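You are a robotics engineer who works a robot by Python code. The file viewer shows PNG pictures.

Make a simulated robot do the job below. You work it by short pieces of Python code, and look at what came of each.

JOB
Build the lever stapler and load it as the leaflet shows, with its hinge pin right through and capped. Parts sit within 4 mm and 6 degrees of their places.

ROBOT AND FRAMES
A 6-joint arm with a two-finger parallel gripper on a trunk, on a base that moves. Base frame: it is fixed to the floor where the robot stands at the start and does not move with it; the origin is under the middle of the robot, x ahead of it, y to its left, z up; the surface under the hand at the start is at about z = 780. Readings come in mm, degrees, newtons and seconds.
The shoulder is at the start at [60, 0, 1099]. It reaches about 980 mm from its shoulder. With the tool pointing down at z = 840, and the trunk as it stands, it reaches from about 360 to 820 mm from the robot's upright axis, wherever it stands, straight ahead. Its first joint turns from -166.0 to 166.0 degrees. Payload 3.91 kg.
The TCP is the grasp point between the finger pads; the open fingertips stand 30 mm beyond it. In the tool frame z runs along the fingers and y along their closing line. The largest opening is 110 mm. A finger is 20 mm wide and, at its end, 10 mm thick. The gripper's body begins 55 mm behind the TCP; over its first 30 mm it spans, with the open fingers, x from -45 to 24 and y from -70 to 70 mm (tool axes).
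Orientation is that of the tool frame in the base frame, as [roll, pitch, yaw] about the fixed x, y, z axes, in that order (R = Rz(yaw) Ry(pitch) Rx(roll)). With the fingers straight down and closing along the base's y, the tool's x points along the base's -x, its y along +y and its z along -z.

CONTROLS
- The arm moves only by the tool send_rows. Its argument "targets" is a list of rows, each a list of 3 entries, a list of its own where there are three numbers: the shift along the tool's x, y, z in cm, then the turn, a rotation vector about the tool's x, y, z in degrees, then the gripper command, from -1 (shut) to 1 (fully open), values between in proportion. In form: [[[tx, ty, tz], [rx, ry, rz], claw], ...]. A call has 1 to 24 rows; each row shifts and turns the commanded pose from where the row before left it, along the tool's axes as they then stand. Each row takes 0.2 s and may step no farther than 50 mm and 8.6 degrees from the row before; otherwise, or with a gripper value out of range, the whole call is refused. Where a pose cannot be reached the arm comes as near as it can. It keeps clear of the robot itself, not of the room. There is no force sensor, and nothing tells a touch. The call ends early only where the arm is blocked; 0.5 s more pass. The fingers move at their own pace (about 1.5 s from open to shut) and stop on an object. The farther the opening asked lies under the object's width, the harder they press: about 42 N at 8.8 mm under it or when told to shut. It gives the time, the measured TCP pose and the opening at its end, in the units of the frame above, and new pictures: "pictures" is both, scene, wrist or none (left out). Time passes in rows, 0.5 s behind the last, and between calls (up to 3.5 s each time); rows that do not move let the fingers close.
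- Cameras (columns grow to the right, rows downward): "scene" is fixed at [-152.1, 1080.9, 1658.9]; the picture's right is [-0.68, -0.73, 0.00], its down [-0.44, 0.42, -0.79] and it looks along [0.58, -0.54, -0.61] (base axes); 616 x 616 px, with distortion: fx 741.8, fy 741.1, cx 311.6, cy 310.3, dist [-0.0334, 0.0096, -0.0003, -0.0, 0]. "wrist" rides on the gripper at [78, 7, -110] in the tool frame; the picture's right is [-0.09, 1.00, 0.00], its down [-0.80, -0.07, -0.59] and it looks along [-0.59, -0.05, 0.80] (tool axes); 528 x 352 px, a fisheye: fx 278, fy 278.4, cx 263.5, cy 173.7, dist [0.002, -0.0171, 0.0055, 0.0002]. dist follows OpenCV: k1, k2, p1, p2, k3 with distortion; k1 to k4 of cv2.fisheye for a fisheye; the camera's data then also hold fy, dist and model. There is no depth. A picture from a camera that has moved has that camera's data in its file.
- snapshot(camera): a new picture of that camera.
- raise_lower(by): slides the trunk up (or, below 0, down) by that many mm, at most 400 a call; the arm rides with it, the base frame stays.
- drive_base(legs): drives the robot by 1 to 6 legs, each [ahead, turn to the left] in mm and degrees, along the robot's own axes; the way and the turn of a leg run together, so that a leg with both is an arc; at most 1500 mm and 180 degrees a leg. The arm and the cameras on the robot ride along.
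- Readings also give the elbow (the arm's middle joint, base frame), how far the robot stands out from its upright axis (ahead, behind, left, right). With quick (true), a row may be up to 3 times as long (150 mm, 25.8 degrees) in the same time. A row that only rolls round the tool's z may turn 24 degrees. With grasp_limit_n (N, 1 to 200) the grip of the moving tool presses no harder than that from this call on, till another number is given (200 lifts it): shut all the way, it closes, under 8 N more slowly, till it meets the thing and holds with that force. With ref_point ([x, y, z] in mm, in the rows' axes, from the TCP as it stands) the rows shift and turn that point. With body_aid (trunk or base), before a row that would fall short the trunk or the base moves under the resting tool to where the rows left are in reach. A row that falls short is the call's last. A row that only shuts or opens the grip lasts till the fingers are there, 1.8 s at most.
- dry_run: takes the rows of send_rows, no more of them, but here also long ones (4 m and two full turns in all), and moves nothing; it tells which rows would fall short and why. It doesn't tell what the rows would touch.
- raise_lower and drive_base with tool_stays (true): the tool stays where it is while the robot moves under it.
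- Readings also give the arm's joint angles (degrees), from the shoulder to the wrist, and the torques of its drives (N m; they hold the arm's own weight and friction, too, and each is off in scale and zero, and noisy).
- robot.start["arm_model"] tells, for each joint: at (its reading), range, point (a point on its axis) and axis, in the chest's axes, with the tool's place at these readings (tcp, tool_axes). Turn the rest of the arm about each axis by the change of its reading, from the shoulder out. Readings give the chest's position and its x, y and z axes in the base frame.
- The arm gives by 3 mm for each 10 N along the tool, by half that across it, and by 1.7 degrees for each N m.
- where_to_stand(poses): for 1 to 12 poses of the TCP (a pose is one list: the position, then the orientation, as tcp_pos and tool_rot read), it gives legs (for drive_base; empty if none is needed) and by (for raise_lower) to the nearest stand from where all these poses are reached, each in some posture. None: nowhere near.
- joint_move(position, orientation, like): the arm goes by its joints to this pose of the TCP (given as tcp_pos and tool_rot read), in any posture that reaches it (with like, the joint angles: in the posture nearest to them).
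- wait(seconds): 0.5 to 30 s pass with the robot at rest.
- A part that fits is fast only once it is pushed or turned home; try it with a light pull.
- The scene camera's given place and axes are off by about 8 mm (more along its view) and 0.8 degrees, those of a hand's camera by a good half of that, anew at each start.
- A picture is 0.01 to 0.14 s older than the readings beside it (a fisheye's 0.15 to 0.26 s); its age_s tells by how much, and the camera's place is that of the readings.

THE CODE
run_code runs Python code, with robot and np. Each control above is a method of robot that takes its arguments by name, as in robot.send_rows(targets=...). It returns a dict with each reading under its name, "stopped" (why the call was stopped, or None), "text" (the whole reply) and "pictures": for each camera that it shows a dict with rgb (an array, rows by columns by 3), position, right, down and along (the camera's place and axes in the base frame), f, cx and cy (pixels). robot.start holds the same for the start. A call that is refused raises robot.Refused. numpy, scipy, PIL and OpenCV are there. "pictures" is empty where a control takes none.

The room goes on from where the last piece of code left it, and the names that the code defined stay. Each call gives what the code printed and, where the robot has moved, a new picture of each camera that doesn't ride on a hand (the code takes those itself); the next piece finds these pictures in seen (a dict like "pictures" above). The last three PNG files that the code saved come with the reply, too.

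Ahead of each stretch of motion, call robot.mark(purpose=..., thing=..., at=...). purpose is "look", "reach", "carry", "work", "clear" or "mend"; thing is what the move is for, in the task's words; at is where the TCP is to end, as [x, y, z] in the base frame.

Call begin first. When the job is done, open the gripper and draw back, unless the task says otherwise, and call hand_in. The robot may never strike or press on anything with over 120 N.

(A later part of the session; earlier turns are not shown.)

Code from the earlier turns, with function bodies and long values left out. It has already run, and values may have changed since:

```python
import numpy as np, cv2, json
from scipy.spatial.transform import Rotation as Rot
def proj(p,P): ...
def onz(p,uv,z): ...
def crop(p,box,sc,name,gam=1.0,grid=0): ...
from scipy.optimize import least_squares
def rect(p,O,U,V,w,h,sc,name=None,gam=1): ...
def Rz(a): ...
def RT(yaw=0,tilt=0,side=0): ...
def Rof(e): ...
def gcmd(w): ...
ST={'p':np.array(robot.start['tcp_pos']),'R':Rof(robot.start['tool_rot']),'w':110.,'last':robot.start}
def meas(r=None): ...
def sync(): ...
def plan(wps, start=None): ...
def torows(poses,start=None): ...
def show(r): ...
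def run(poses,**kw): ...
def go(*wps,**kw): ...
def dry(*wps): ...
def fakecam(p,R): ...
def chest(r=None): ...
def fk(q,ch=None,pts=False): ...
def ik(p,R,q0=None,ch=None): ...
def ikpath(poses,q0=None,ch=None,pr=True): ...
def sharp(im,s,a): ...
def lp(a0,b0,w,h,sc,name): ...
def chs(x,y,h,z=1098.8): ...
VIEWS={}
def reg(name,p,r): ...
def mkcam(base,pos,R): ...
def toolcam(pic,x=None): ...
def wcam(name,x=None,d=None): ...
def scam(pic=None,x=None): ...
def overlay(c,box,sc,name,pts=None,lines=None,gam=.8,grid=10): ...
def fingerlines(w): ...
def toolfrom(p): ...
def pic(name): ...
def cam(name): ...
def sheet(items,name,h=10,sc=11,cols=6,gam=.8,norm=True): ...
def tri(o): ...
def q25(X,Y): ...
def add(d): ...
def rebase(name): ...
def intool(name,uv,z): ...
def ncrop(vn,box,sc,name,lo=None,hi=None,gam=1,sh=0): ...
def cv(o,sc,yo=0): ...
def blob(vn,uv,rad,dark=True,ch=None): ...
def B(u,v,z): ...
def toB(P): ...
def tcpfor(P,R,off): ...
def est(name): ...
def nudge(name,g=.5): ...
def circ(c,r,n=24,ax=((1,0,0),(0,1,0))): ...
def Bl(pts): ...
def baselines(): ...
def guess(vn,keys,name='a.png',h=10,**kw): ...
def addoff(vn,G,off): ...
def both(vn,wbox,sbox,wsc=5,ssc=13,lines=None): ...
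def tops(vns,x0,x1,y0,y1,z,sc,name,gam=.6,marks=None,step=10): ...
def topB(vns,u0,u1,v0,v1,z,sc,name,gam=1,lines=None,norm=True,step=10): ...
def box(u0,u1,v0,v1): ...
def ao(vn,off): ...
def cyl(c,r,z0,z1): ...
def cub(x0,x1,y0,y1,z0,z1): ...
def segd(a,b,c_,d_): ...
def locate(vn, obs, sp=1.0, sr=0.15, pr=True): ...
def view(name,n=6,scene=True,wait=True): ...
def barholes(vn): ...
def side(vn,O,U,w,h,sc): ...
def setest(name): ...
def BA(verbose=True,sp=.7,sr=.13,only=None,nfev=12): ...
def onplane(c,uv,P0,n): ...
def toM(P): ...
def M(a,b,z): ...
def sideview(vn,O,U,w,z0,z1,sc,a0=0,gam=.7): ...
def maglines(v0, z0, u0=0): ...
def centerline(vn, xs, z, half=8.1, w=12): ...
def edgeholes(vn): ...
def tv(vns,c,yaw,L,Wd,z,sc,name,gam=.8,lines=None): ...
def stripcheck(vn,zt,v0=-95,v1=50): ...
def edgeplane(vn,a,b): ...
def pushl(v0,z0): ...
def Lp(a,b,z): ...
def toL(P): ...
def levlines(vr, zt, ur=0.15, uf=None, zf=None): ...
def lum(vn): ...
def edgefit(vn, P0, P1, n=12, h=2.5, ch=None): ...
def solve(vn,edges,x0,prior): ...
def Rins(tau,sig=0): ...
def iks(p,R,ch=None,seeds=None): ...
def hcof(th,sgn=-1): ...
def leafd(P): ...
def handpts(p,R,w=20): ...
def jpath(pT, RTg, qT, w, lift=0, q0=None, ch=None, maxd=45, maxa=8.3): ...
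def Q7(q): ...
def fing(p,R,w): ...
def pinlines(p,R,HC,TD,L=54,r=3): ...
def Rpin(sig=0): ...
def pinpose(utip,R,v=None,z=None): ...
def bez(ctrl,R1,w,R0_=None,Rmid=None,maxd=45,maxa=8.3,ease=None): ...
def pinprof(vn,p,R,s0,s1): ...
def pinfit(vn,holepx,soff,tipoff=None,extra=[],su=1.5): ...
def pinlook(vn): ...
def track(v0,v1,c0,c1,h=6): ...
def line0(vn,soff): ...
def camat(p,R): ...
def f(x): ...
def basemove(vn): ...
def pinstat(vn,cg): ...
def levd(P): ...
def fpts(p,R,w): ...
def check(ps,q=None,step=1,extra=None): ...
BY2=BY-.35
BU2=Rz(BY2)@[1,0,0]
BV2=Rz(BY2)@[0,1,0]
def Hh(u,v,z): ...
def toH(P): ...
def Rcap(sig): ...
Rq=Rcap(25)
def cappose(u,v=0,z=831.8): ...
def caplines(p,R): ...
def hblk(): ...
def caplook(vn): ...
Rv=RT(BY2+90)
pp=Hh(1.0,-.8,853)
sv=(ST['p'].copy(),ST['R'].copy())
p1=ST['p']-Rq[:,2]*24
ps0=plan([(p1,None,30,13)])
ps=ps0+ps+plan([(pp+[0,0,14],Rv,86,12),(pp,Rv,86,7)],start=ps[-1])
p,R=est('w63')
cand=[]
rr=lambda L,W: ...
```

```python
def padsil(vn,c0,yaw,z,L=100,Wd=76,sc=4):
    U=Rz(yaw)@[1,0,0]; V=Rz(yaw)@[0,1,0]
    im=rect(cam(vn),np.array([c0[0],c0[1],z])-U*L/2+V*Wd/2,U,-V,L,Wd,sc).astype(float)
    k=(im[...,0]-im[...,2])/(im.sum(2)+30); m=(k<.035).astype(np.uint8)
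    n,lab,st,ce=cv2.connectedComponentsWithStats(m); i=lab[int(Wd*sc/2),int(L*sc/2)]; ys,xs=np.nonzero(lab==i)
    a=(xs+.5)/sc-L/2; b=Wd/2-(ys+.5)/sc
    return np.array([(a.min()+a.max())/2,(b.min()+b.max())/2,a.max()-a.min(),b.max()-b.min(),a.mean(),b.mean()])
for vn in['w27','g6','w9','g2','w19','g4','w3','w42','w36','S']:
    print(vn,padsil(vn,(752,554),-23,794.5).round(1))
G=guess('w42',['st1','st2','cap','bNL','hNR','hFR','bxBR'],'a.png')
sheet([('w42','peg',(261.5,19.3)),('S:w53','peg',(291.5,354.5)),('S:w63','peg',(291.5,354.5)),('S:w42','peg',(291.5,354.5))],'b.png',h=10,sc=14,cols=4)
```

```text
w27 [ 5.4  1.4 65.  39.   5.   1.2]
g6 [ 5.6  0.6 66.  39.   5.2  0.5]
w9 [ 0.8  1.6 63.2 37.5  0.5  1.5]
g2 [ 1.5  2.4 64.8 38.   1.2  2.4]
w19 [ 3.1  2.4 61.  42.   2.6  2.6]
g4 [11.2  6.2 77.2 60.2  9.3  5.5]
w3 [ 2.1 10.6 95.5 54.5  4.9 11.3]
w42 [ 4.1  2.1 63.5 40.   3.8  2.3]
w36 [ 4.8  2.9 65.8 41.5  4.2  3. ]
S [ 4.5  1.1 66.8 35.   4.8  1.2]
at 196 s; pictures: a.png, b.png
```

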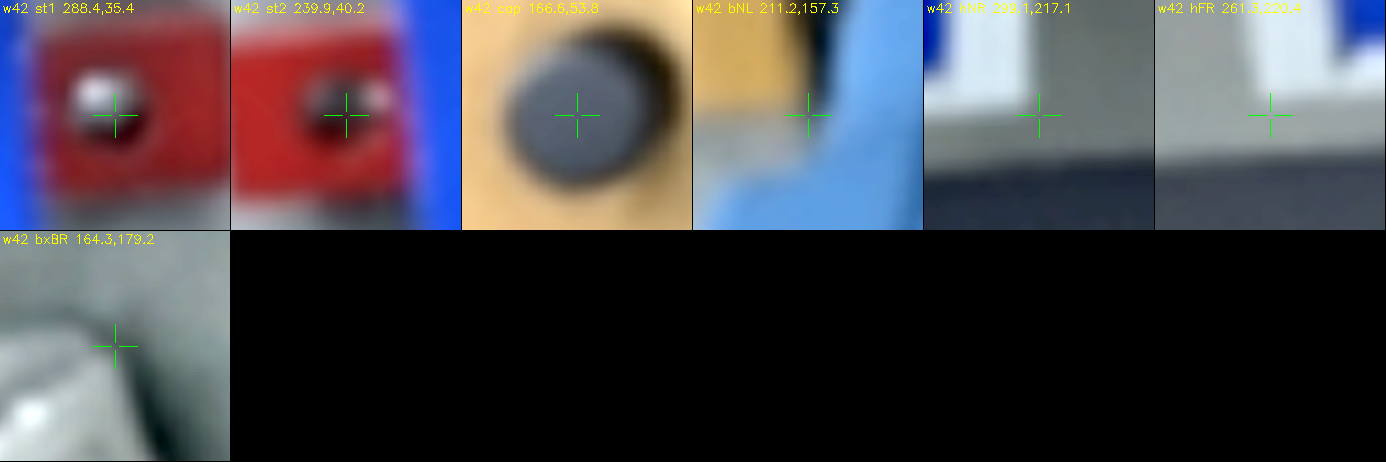

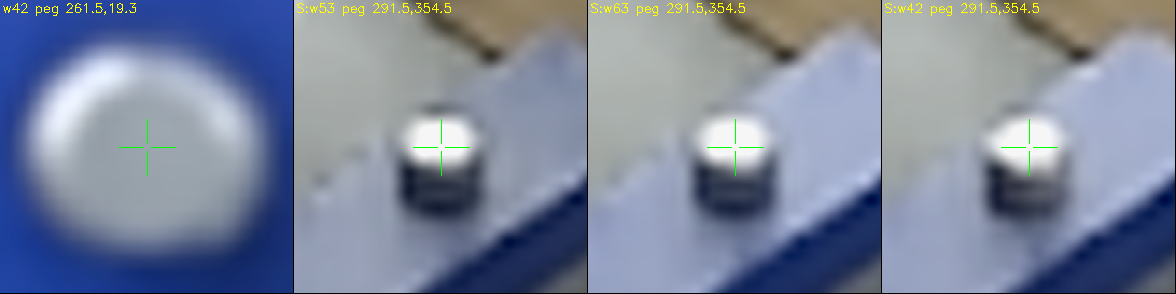

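```python
U=Rz(-23)@[1,0,0]; V=Rz(-23)@[0,1,0]; o={}
for vn in['w27','g6','w9','g2','w19','w42','w36','S']:
    s=padsil(vn,(752,554),-23,794.5); o[vn]=tuple(proj(cam(vn),np.array([752,554,794.5])+U*s[4]+V*s[5])[0])
PADC=tri(o); print(PADC)
for vn in o: print(vn,padsil(vn,PADC,-23,PADC[2]).round(1))
off={'st1':(-.4,-.6),'st2':(-.3,-.4),'cap':(-.2,0),'bNL':(-.8,0),'hNR':(-.8,-1),'hFR':(-1,-1.2)}
locate('w42',[(k,(G[k][0]+o_[0],G[k][1]+o_[1])) for k,o_ in off.items()],sp=1.2)
PEG=tri({'w42':(261.4,19.9),'S:w42':(291.3,354.3)}); print(toB(PEG))
for z in(900,901,902,903,904): print(z,toB(onz(cam('w42'),(261.4,19.9),z)),toB(onz(cam('S'),(291.3,354.3),z)),toB(onz(cam('S'),(291.4,354.2),z)))
def padlines(c,yaw,L=58,W=34,z0=786.5,z1=806):
    U=Rz(yaw)@[1,0,0]; V=Rz(yaw)@[0,1,0]; return [[np.array([c[0],c[1],z])+U*a+V*b for a,b in box(-L/2,L/2,-W/2,W/2)] for z in(z0,z1)]
overlay(cam('w53'),(40,110,130,165),12,'b.png',lines=padlines(PADC,-23),gam=.7)
overlay(cam('S:w63'),(275,335,320,385),20,'a.png',lines=cyl(PEG,4.5,PEG[2]-7,PEG[2])+[Bl([(u,v,PEG[2]-7) for u,v in box(-11,11,-83,-28)])],gam=.8)
overlay(cam('w9'),(310,30,420,130),9,'c.png',lines=padlines(PADC,-23),gam=.7)
```

```text
[754.68 554.24 797.02]
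w27 [ 1.5  0.6 64.2 38.5  1.2  0.4]
g6 [ 1.5 -0.1 64.8 38.5  1.1 -0.2]
w9 [-0.6 -0.2 62.  37.2 -0.8 -0.3]
g2 [ 0.5  0.4 63.8 37.5  0.2  0.3]
w19 [ 0.1 -0.6 60.5 41.5 -0.4 -0.5]
w42 [-0.2 -0.8 63.2 39.8 -0.6 -0.5]
w36 [ 0.  -0.1 65.2 41.  -0.4 -0.1]
S [-0.9  0.2 66.5 35.2 -0.6  0.3]
w42 d [-0.39  0.15  0.97  0.01  0.07  0.08] res [-0.3  0.3 -0.2  0.1 -0.1 -0.4  0.3 -0.6  0.1  0.2  0.4  0.4] tcp B [  0.44  17.18 954.94] ST B [  2.35 137.74 853.  ]
[ -0.29 -54.82 902.28]
900 [[ -0.33 -54.69 900.  ]] [[  1.57 -56.66 900.  ]] [[  1.62 -56.93 900.  ]]
901 [[ -0.34 -54.77 901.  ]] [[  0.79 -55.83 901.  ]] [[  0.84 -56.1  901.  ]]
902 [[ -0.35 -54.85 902.  ]] [[  0. -55. 902.]] [[  0.05 -55.27 902.  ]]
903 [[ -0.36 -54.93 903.  ]] [[ -0.78 -54.17 903.  ]] [[ -0.73 -54.44 903.  ]]
904 [[ -0.37 -55.01 904.  ]] [[ -1.56 -53.33 904.  ]] [[ -1.52 -53.61 904.  ]]
at 196 s; pictures: b.png, a.png, c.png
```

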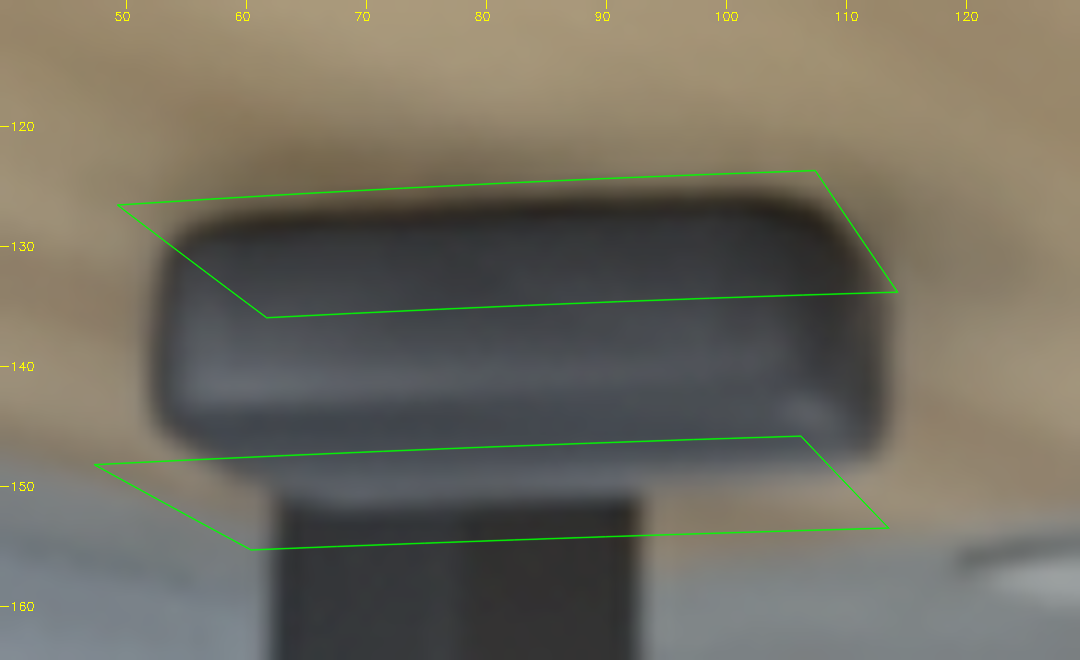

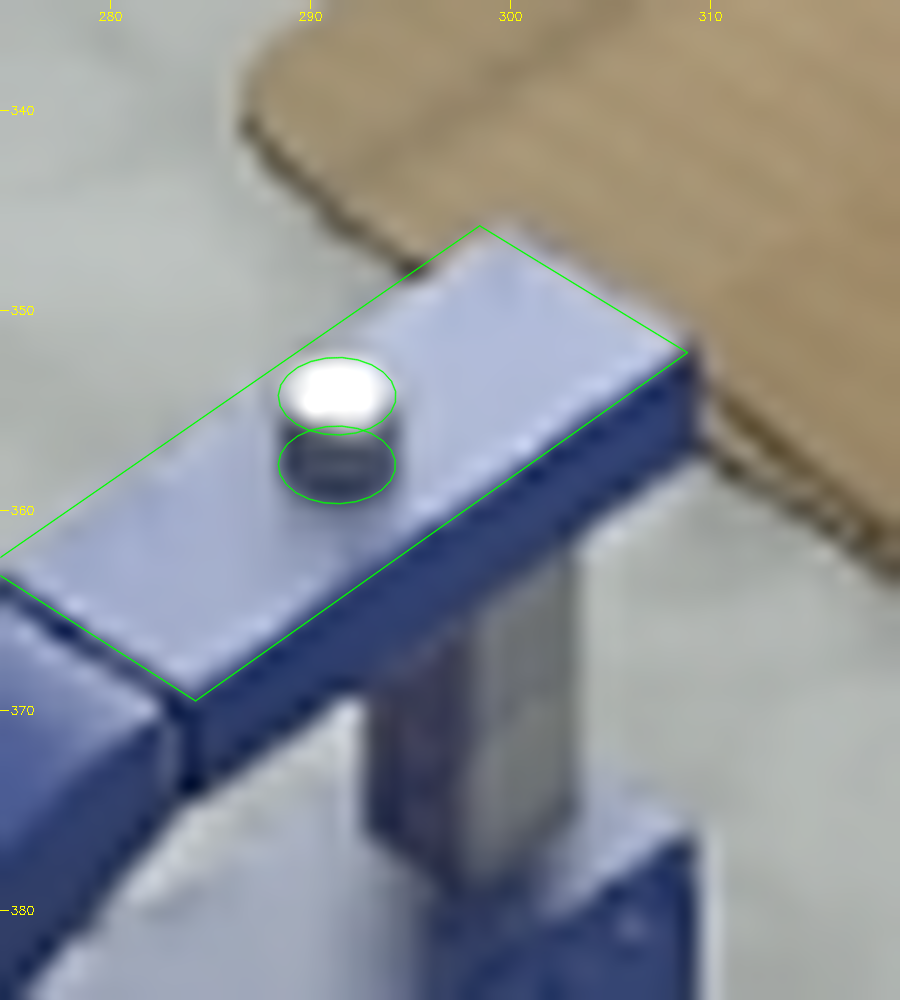

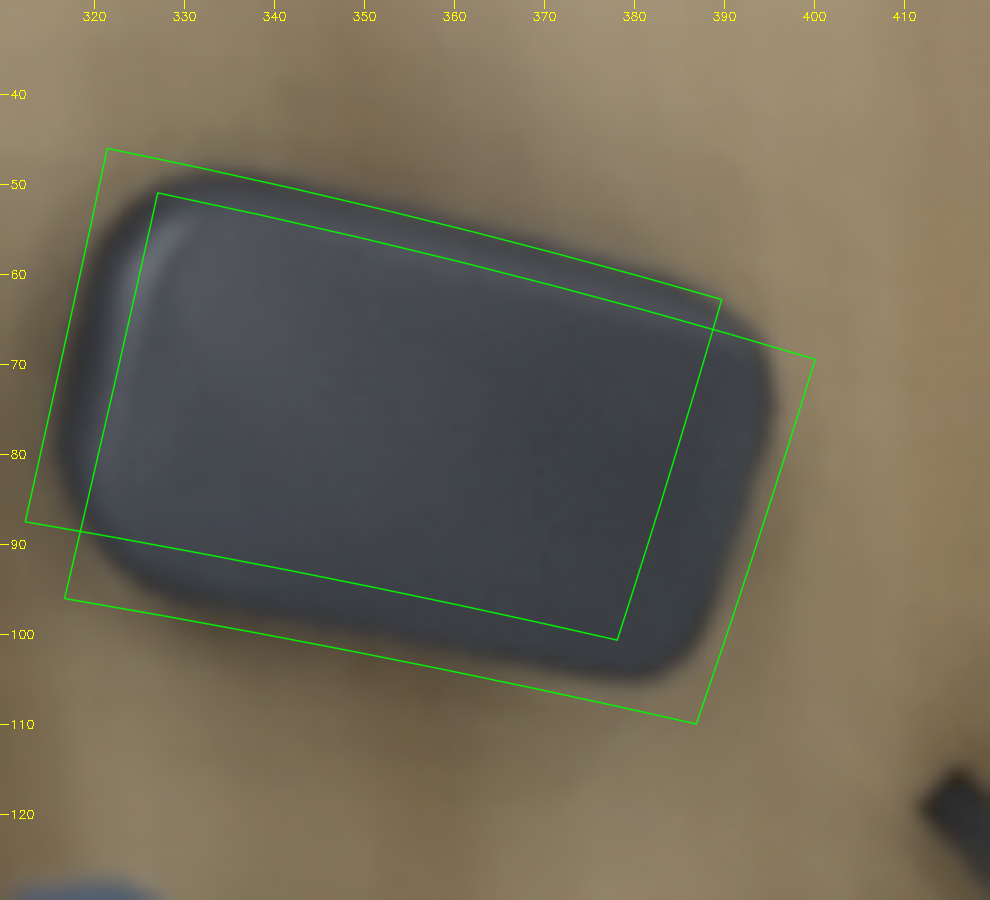

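```python
PADC=np.array([754.6,554.3,795.5]); Rd=RT(157); gd=np.r_[PADC[:2],820.5]
robot.mark(purpose='clear',thing='cap and hinge pin',at=[float(x) for x in pp+[0,0,40]])
go((None,None,82))
ps0=plan([(pp+[0,0,36],None,82,18)])
sv=ST['p'].copy(); ST['p']=ps0[-1][0]
ps=bez([ST['p']+[10,-5,45],gd+[-60,10,110],gd+[0,0,32]],Rd,52,maxd=38); ST['p']=sv
ps=[(p,R,82 if i<2 else 52) for i,(p,R,w) in enumerate(ps)]
check(ps)
run(ps0)
robot.mark(purpose='reach',thing='pad',at=[float(x) for x in gd])
run(ps)
view('w64')
crop(pic('w64'),(0,0,528,352),2.5,'a.png',.8,20)
G=guess('w64',['hoB','hoD','hoG','hoE','hoA','bFR','bFL','bNR','bNL'],'b.png')
ncrop('S:w64',(165,340,335,510),7,'c.png',gam=.8,sh=.4)
```

```text
t 197.1 tcp [474.7, 693.6, 851.8] rot [-179.8, 0.2, -86.2] w 81.5 stop None | err [-0.53  0.9  -1.2 ] [ 0.21 -0.19 -0.35]
  q [-30.3, 4.7, 0.0, 121.8, 0.0, 53.3, -54.3] tq [0.82, -10.69, -2.28, -8.02, -0.12, 0.25, 0.11]
[487. 686. 903.] [-28.   2. 116.   0.  62. -64.] 0.0 minz 873.0 leaf 120.0 stapler 11.0
[514. 671. 913.] [-24.   3. 113.   0.  64. -76.] 0.0 minz 883.0 leaf 104.0 stapler 15.0
[545. 653. 917.] [-20.   5. 110.   0.  65. -87.] 0.0 minz 887.0 leaf 99.0 stapler 24.0
[575. 637. 918.] [-16.   8. 106.   0.  66. -96.] 0.0 minz 888.0 leaf 83.0 stapler 49.0
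[607. 619. 916.] [ -13.   11.  103.    0.   66. -106.] 0.0 minz 886.0 leaf 73.0 stapler 80.0
[638. 604. 911.] [ -10.   15.   99.    0.   67. -114.] 0.0 minz 881.0 leaf 74.0 stapler 98.0
[670. 588. 903.] [  -7.   18.   95.    0.   67. -122.] 0.0 minz 873.0 leaf 68.0 stapler 119.0
[700. 573. 892.] [  -4.   22.   90.    0.   67. -130.] 0.0 minz 862.0 leaf 68.0 stapler 142.0
[729. 562. 876.] [  -3.   27.   86.    0.   67. -138.] 0.0 minz 846.0 leaf 78.0 stapler 167.0
[755. 554. 852.] [  -1.   31.   83.    0.   66. -146.] 0.0 minz 822.0 leaf 89.0 stapler 192.0
t 198.0 tcp [475.2, 693.2, 887.1] rot [-179.8, 0.2, -86.2] w 81.5 stop None | err [-0.03  0.5  -1.9 ] [ 0.21 -0.19 -0.35]
  q [-30.2, 2.1, 0.0, 118.6, 0.0, 59.0, -54.4] tq [0.74, -10.07, -2.36, -8.51, -0.15, 0.26, 0.12]
t 200.4 tcp [753.9, 553.8, 852.4] rot [-179.7, 0.2, -23.1] w 51.7 stop None | err [-0.7 -0.5 -0.1] [ 0.35  0.07 -0.1 ]
  q [-1.4, 30.8, 0.0, 83.5, 0.3, 65.6, -146.4] tq [0.27, -21.21, -2.54, -8.35, -0.23, 0.15, 0.15]
w64 tcp [753.65 554.77 852.85] rot [-179.81   -0.15  -23.35] err [-0.95  0.47  0.35] [ 0.12 -0.22 -0.35]
at 201 s; pictures: scene, a.png, b.png, c.png
```

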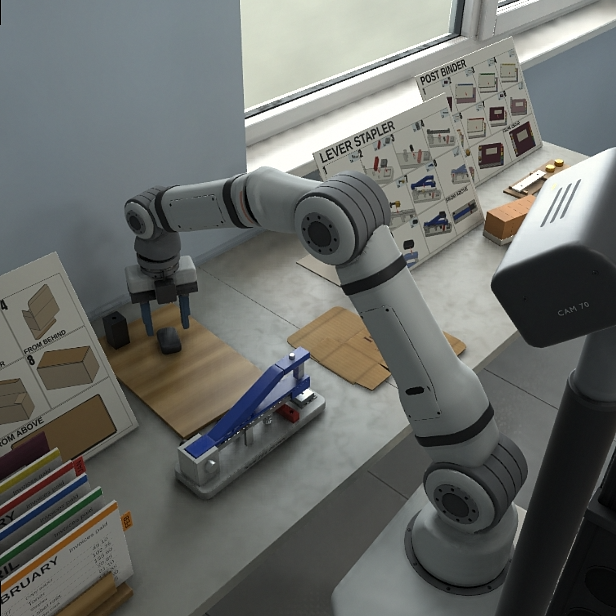

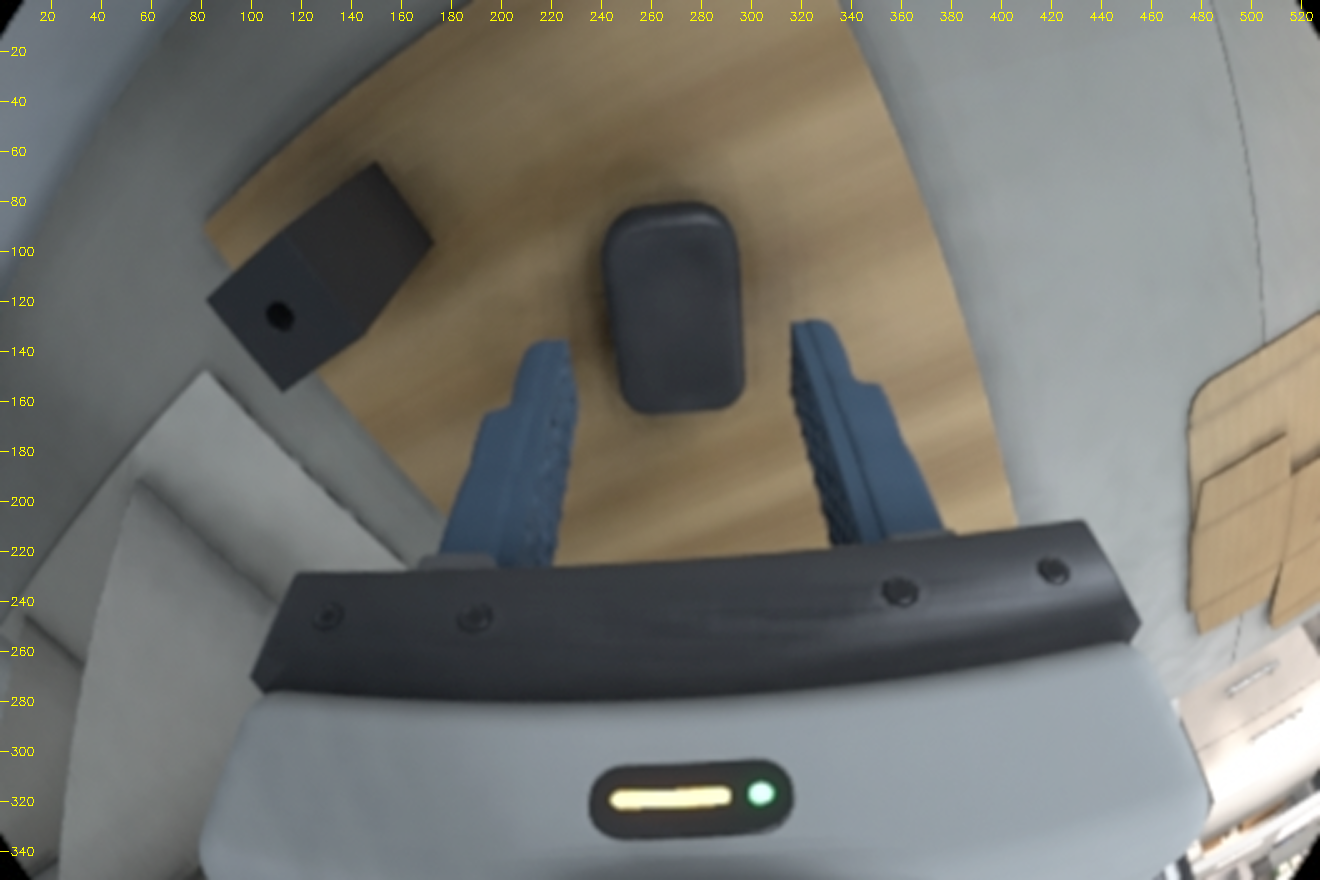

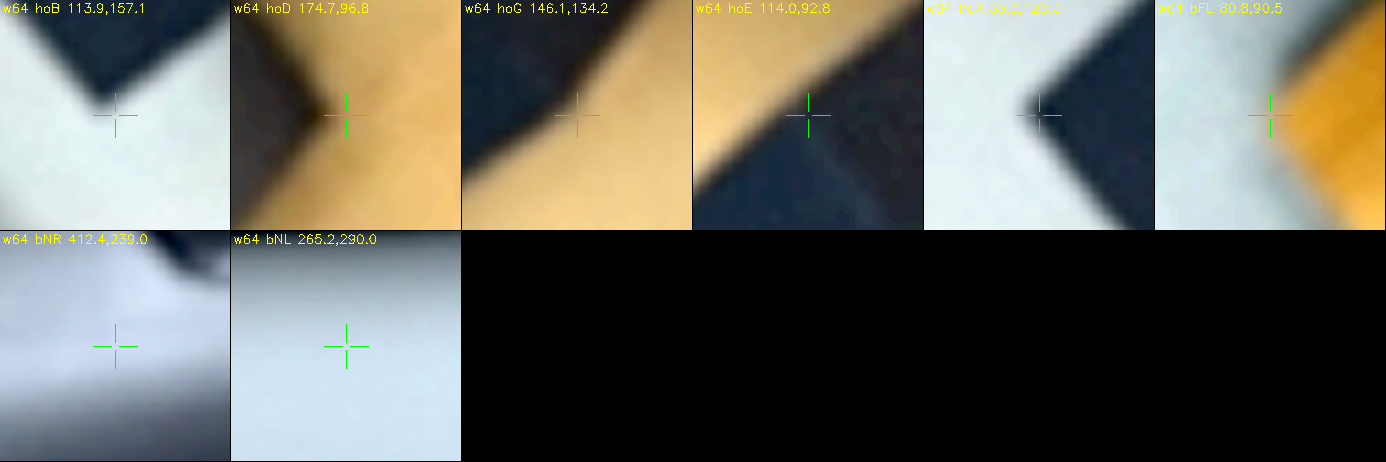

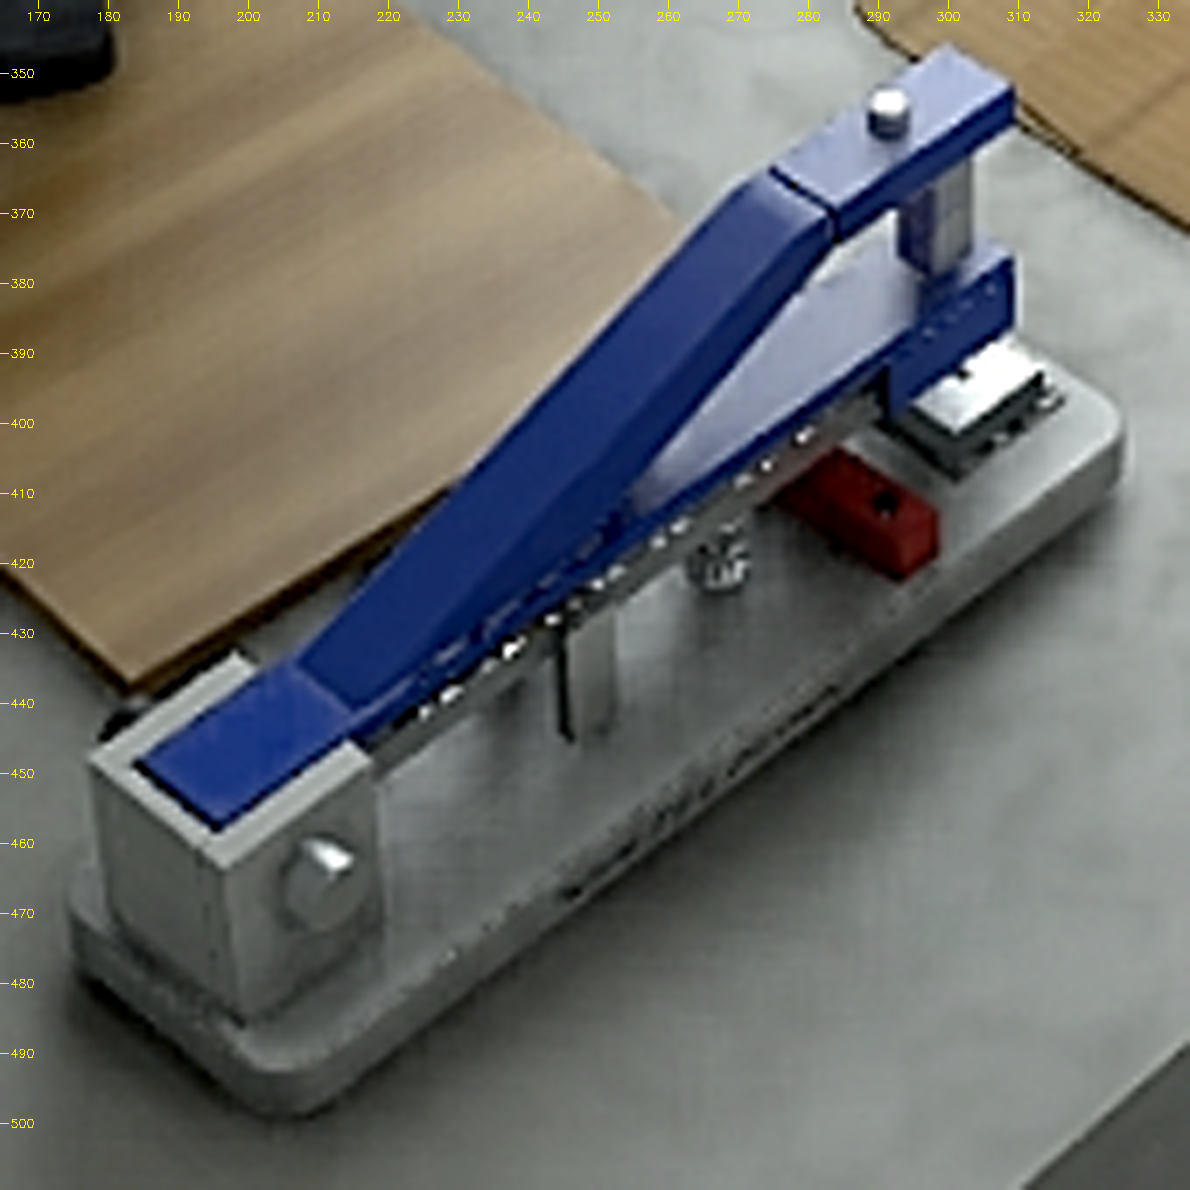

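```python
off={'hoB':(-1.2,-.5),'hoD':(-1.3,-.1),'hoG':(-.9,-.4),'hoE':(-1.2,-.2),'hoA':(-1.4,-.5),'bFL':(-.3,-.2)}
locate('w64',[(k,(G[k][0]+o_[0],G[k][1]+o_[1])) for k,o_ in off.items()],sp=1.2)
from scipy.spatial import ConvexHull
def rbox(L,W,H,rc,re):
    P=[]
    for sx,sy,a0 in((1,1,0),(-1,1,90),(-1,-1,180),(1,-1,270)):
        for a in np.radians(a0+np.linspace(0,90,9)):
            for sz in(-1,1):
                for b in np.radians(np.linspace(0,90,6)):
                    r=rc-re+re*np.cos(b); P.append((sx*(L/2-rc)+r*np.cos(a),sy*(W/2-rc)+r*np.sin(a),sz*(H/2-re+re*np.sin(b))))
    return np.array(P)
DIRS=np.array([(np.cos(a),np.sin(a)) for a in np.radians(np.arange(0,360,10))])
def siledges(c,P,mask=None,h=4,mode='warm'):
    q=proj(c,P); hull=q[ConvexHull(q).vertices]; hull=np.vstack([hull,hull[:1]]); s=np.r_[0,np.cumsum(np.linalg.norm(np.diff(hull,axis=0),axis=1))]
    im=c['rgb'].astype(np.float32); g=im[...,0]*.6+im[...,1]*.4; out=[]
    for t in np.linspace(0,s[-1],48,endpoint=False):
        f=lambda t:np.array([np.interp(t%s[-1],s,hull[:,k]) for k in(0,1)]); m=f(t); d=f(t+1)-f(t-1); d/=np.linalg.norm(d); n=np.array([d[1],-d[0]])
        if mask is not None and not mask(m): continue
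        o=np.arange(-h,h+.01,.2); M=m+o[:,None,None]*n+np.arange(-1,2)[None,:,None]*d
        pr=cv2.remap(g,M[...,0].astype(np.float32),M[...,1].astype(np.float32),cv2.INTER_CUBIC).mean(1); gr=np.gradient(pr); i=gr.argmax()
        if gr[i]<1.2 or i<3 or i>len(o)-4: continue
        w=np.clip(gr-.5*gr[i],0,None)*(np.abs(o-o[i])<1.6); out.append((m+n*(w*o).sum()/w.sum(),n))
    return out
def silres(c,P,ed):
    q=proj(c,P); hull=ConvexHull(q); E=hull.equations
    return np.array([(E[:,:2]@m+E[:,2]).max() for m,n in ed])
def padP(x): return rbox(*x[3:8])@Rz(x[2]).T+[x[0],x[1],786.5+x[5]/2]
x=np.array([754.6,554.3,-23,58,34,18,9,4.]); vs=['w64','w9','w27','w19','g2','g6','w53','S']
CM={v:dict(cam(v),rgb=pic(v)['rgb']) for v in vs}
for it in range(3):
    ED={v:siledges(CM[v],padP(x),h=4 if v!='S' else 2.5) for v in vs}
    s=least_squares(lambda y:np.concatenate([silres(CM[v],padP(y),ED[v]) for v in vs]),x,loss='soft_l1',f_scale=.5,diff_step=None,x_scale=1,bounds=([700,500,-40,40,20,10,5,1],[800,600,0,70,45,25,14,5])); x=s.x
print(x,{v:(len(ED[v]),silres(CM[v],padP(x),ED[v]).std().round(2),silres(CM[v],padP(x),ED[v]).mean().round(2)) for v in vs})
s=least_squares(lambda y:silres(CM['w64'],padP(np.r_[y,x[3:]]),ED['w64']),x[:3],loss='soft_l1',f_scale=.5); print('w64 only',s.x)
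PX=x.copy(); PXw=s.x.copy(); p,R=est('w64'); print(p,Rot.from_matrix(R).as_euler('xyz',degrees=True))
q=proj(cam('w64'),padP(x)); hv=ConvexHull(q).vertices
overlay(cam('w64'),(225,70,315,175),9,'a.png',lines=[padP(x)[np.r_[hv,hv[0]]]],gam=.7)
```

```text
w64 d [-0.55 -0.59  0.07 -0.   -0.02  0.02] res [ 0.1  0.1  0.3 -0.1 -0.4 -0.   0.  -0.1  0.4  0.2 -0.4 -0. ] tcp B [268.59 -22.5  852.5 ] ST B [269.99 -22.15 852.5 ]
[754.57 554.46 -22.65  59.81  36.11  15.85  10.92   3.7 ] {'w64': (43, np.float64(0.68), np.float64(0.09)), 'w9': (48, np.float64(0.87), np.float64(0.2)), 'w27': (40, np.float64(1.26), np.float64(0.21)), 'w19': (48, np.float64(0.32), np.float64(-0.04)), 'g2': (48, np.float64(0.71), np.float64(0.17)), 'g6': (40, np.float64(0.89), np.float64(0.21)), 'w53': (48, np.float64(0.81), np.float64(-0.77)), 'S': (48, np.float64(0.45), np.float64(-0.19))}
w64 only [753.95 554.65 -22.68]
[753.22 553.85 852.5 ] [-179.75   -0.05  -23.26]
at 201 s; pictures: a.png
```

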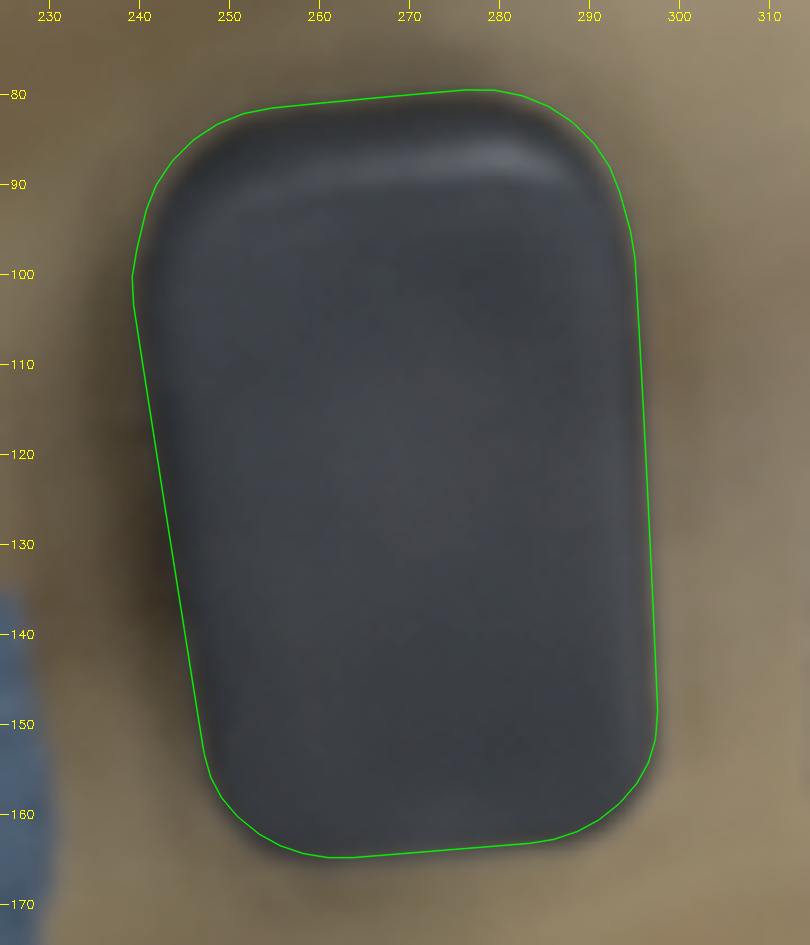

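```python
nudge('w64',.8)
PADC=np.array([754.3,554.5,794.5]); Rd=RT(157.3); gd=np.r_[PADC[:2],820]
go((gd+[0,0,8],Rd,48,13),(gd,Rd,48,8),(None,None,0),grasp_limit_n=35)
view('g11')
crop(pic('g11'),(0,0,528,352),2.5,'a.png',.8,20)
G=guess('g11',['hoB','hoD','hoG','hoE','hoA','hoC','bFL'],'b.png')
```

```text
t 202.8 tcp [754.6, 554.4, 818.6] rot [-179.8, 0.0, -22.6] w 34.0 stop None | err [ 0.3 -0.1 -1.4] [ 0.18 -0.08  0.1 ]
  q [-1.4, 32.6, 0.0, 85.8, 0.3, 61.5, -146.7] tq [0.78, -22.25, -2.34, -9.01, -0.14, 0.31, 0.1]
g11 tcp [754.81 555.33 819.32] rot [-179.76   -0.18  -22.85] err [ 0.51  0.83 -0.68] [ 0.15 -0.26 -0.15]
at 203 s; pictures: scene, a.png, b.png
```

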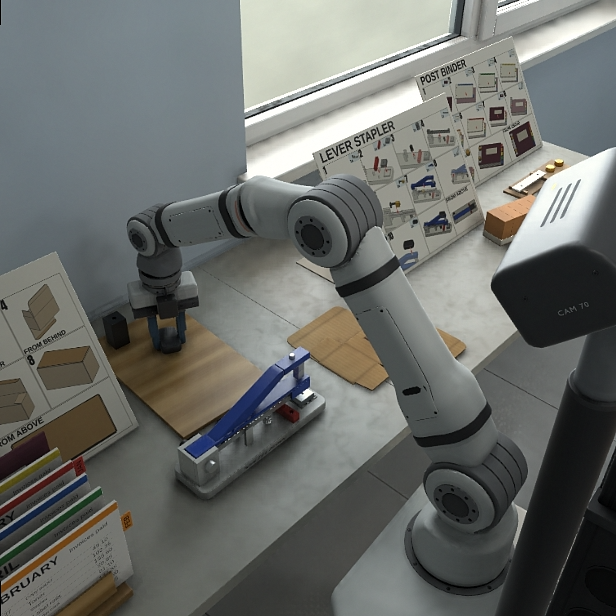

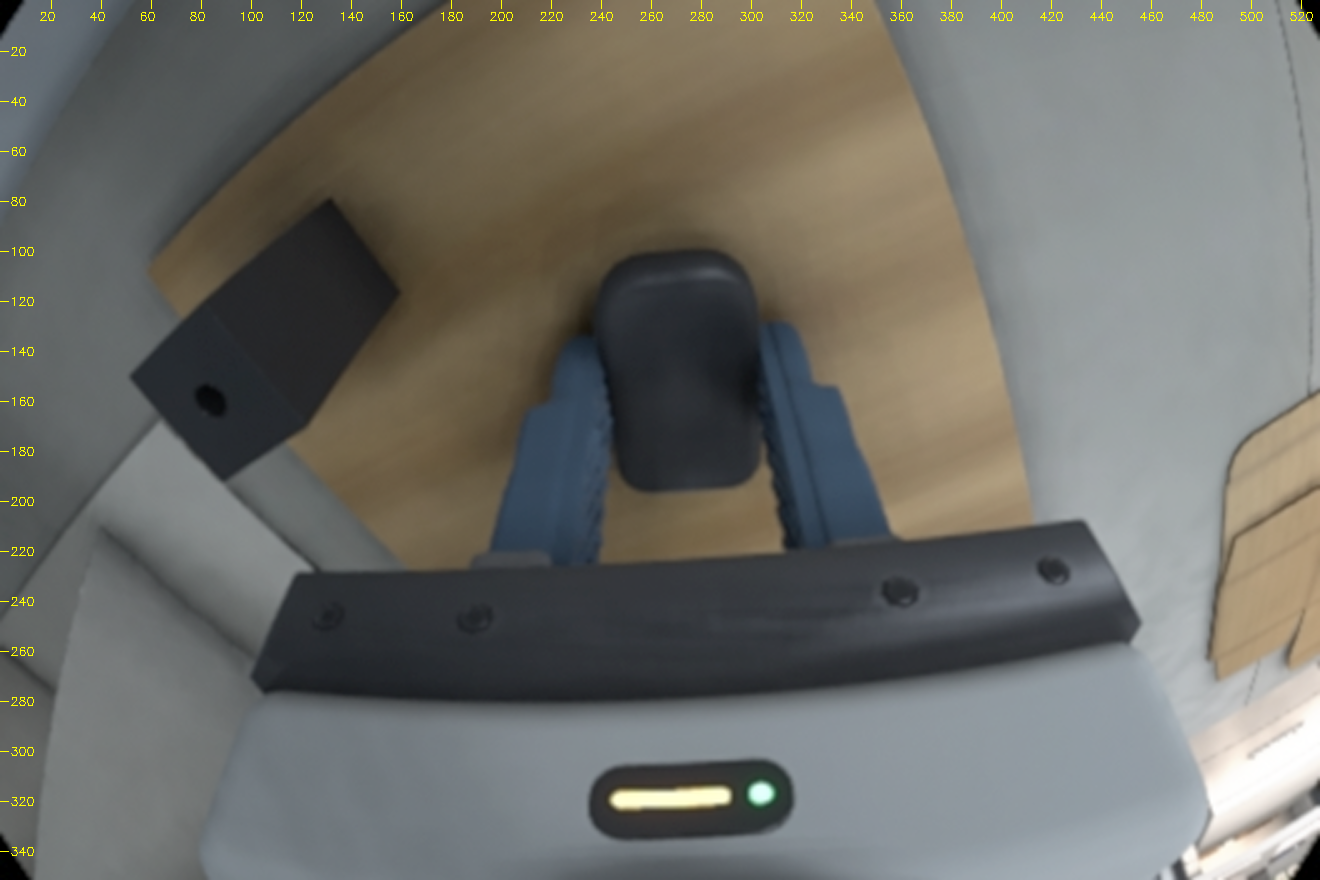

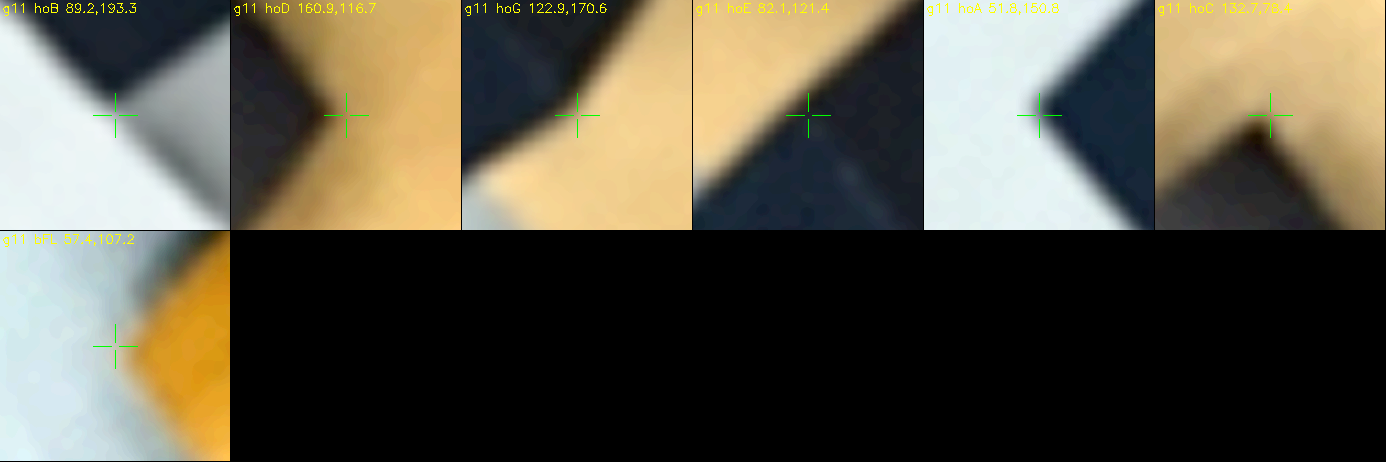

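```python
off={'hoB':(-.2,-.6),'hoD':(-.9,-.2),'hoG':(-.3,-.6),'hoE':(-.4,-.4),'hoA':(-.6,-.4),'hoC':(-.7,-.1),'bFL':(.5,.3)}
locate('g11',[(k,(G[k][0]+o_[0],G[k][1]+o_[1])) for k,o_ in off.items()],sp=1.2)
p,R=est('g11'); cg=dict(cam('g11'),rgb=pic('g11')['rgb'])
x=np.r_[PXw,PX[3:]]
for it in range(2):
    ed=siledges(cg,padP(x),mask=lambda m:m[1]<122 or m[1]>186)
    s=least_squares(lambda y:np.r_[silres(cg,padP(np.r_[y,x[3:]]),ed),(y[2]+22.7)*5],x[:3],loss='soft_l1',f_scale=.5); x[:3]=s.x
print(x,p); print('by silhouette',R.T@(np.array([x[0],x[1],786.5])-p),'by all views',R.T@(np.array([PX[0],PX[1],786.5])-p))
PU=R.T@(np.array([(x[0]+PX[0])/2,(x[1]+PX[1])/2,786.5])-p); PU[1]=0; print(PU)
Rz_=RT(BY2+90)
def padpose(z,du=0,dv=0): return PEG*[1,1,0]+BU2*du+BV2*dv+[0,0,z]-Rz_@PU
nudge('g11',.7)
robot.mark(purpose='carry',thing='pad',at=[float(t) for t in padpose(895.5)])
ph=padpose(909)
ps=bez([ST['p']+[0,0,90],ph+[70,10,55],ph+[0,0,6]],Rz_,0,maxd=36,ease=lambda s:np.clip((s-.06)/.86,0,1))
ps+=[(ph,Rz_,0)]
check(ps); print([toB(p+R@PU).round(0).tolist() for p,R,w in ps]); PS=ps
```

```text
g11 d [-0.3  -0.45  0.5  -0.02 -0.04 -0.08] res [-0.1  0.   0.3 -0.  -0.3 -0.  -0.   0.1  0.5  0.1  0.2  0.1 -0.6 -0.3] tcp B [269.86 -22.03 819.51] ST B [269.71 -21.93 820.  ]
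[753.88 554.8  -22.71  59.81  36.11  15.85  10.92   3.7 ] [754.46 554.41 819.51]
by silhouette [-0.76 -0.   33.01] by all views [ 0.01  0.04 33.01]
[-0.37  0.   33.01]
[747. 553. 850.] [  -1.   30.   85.    0.   65. -143.] 0.0 minz 820.0 leaf 89.0 stapler 183.0
[729. 549. 878.] [  -1.   26.   87.    0.   67. -135.] 0.0 minz 848.0 leaf 91.0 stapler 164.0
[705. 543. 901.] [  -1.   22.   90.    0.   68. -128.] 0.0 minz 871.0 leaf 96.0 stapler 146.0
[677. 537. 920.] [  -1.   17.   94.    0.   69. -121.] 0.0 minz 890.0 leaf 110.0 stapler 130.0
[647. 531. 936.] [  -1.   12.   98.    0.   70. -115.] 0.0 minz 906.0 leaf 129.0 stapler 118.0
[616. 525. 948.] [  -1.    7.  102.    0.   70. -108.] 0.0 minz 918.0 leaf 151.0 stapler 105.0
[584. 518. 957.] [  -1.    3.  107.    0.   71. -102.] 0.0 minz 927.0 leaf 176.0 stapler 76.0
[551. 511. 962.] [ -1.  -2. 111.   0.  71. -95.] 0.0 minz 932.0 leaf 201.0 stapler 48.0
[518. 505. 960.] [ -1.  -7. 116.   0.  71. -87.] 0.0 minz 930.0 leaf 224.0 stapler 28.0
[488. 500. 948.] [ -1. -11. 122.   0.  69. -84.] 0.0 minz 918.0 leaf 242.0 stapler 15.0
[488. 500. 942.] [ -1. -11. 123.   0.  68. -84.] 0.0 minz 912.0 leaf 240.0 stapler 9.0
[[262.0, -23.0, 817.0], [244.0, -25.0, 845.0], [219.0, -29.0, 868.0], [191.0, -33.0, 887.0], [161.0, -37.0, 903.0], [130.0, -41.0, 915.0], [97.0, -45.0, 924.0], [63.0, -49.0, 929.0], [30.0, -52.0, 927.0], [-0.0, -55.0, 915.0], [-0.0, -55.0, 909.0]]
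at 203 s; pictures: none, as the robot has not moved
```

```python
run(PS)
view('w65')
p,R=est('w65'); print(toB(p+R@PU),toB(PEG))
crop(pic('w65'),(0,0,528,352),2.5,'a.png',.8,20)
def hand_lines(): return cyl(PEG,4.5,895.5,902.3)+[[PEG*[1,1,0]+BU2*u+BV2*v+[0,0,895.5] for u,v in box(-11,11,-28.5,27)]]
def padhull(c,p,R):
    P=p+(rbox(*PX[3:8])+PU-[0,0,PX[5]/2])@R.T; hv=ConvexHull(proj(c,P)).vertices; return [P[np.r_[hv,hv[0]]]]
overlay(cam('w65'),(205,30,335,210),6.5,'b.png',lines=hand_lines()+padhull(cam('w65'),p,R),gam=.7)
overlay(cam('S:w65'),(262,315,332,385),15,'c.png',lines=hand_lines()+padhull(cam('S:w65'),p,R),gam=.6)
```

```text
t 205.9 tcp [488.0, 499.0, 941.4] rot [180.0, 0.1, -85.6] w 34.0 stop None | err [ 0.26 -1.16 -0.61] [0.1  0.01 0.25]
  q [-0.5, -10.8, 0.0, 123.0, 0.2, 67.9, -84.7] tq [1.0, -5.31, -2.3, -8.56, -0.07, 0.16, 0.06]
w65 tcp [487.82 498.2  940.86] rot [179.87   0.11 -85.66] err [ 0.08 -1.96 -1.15] [0.1  0.14 0.19]
[ -0.23 -56.33 908.07] [ -0.29 -54.82 902.28]
at 206 s; pictures: scene, a.png, b.png, c.png
```

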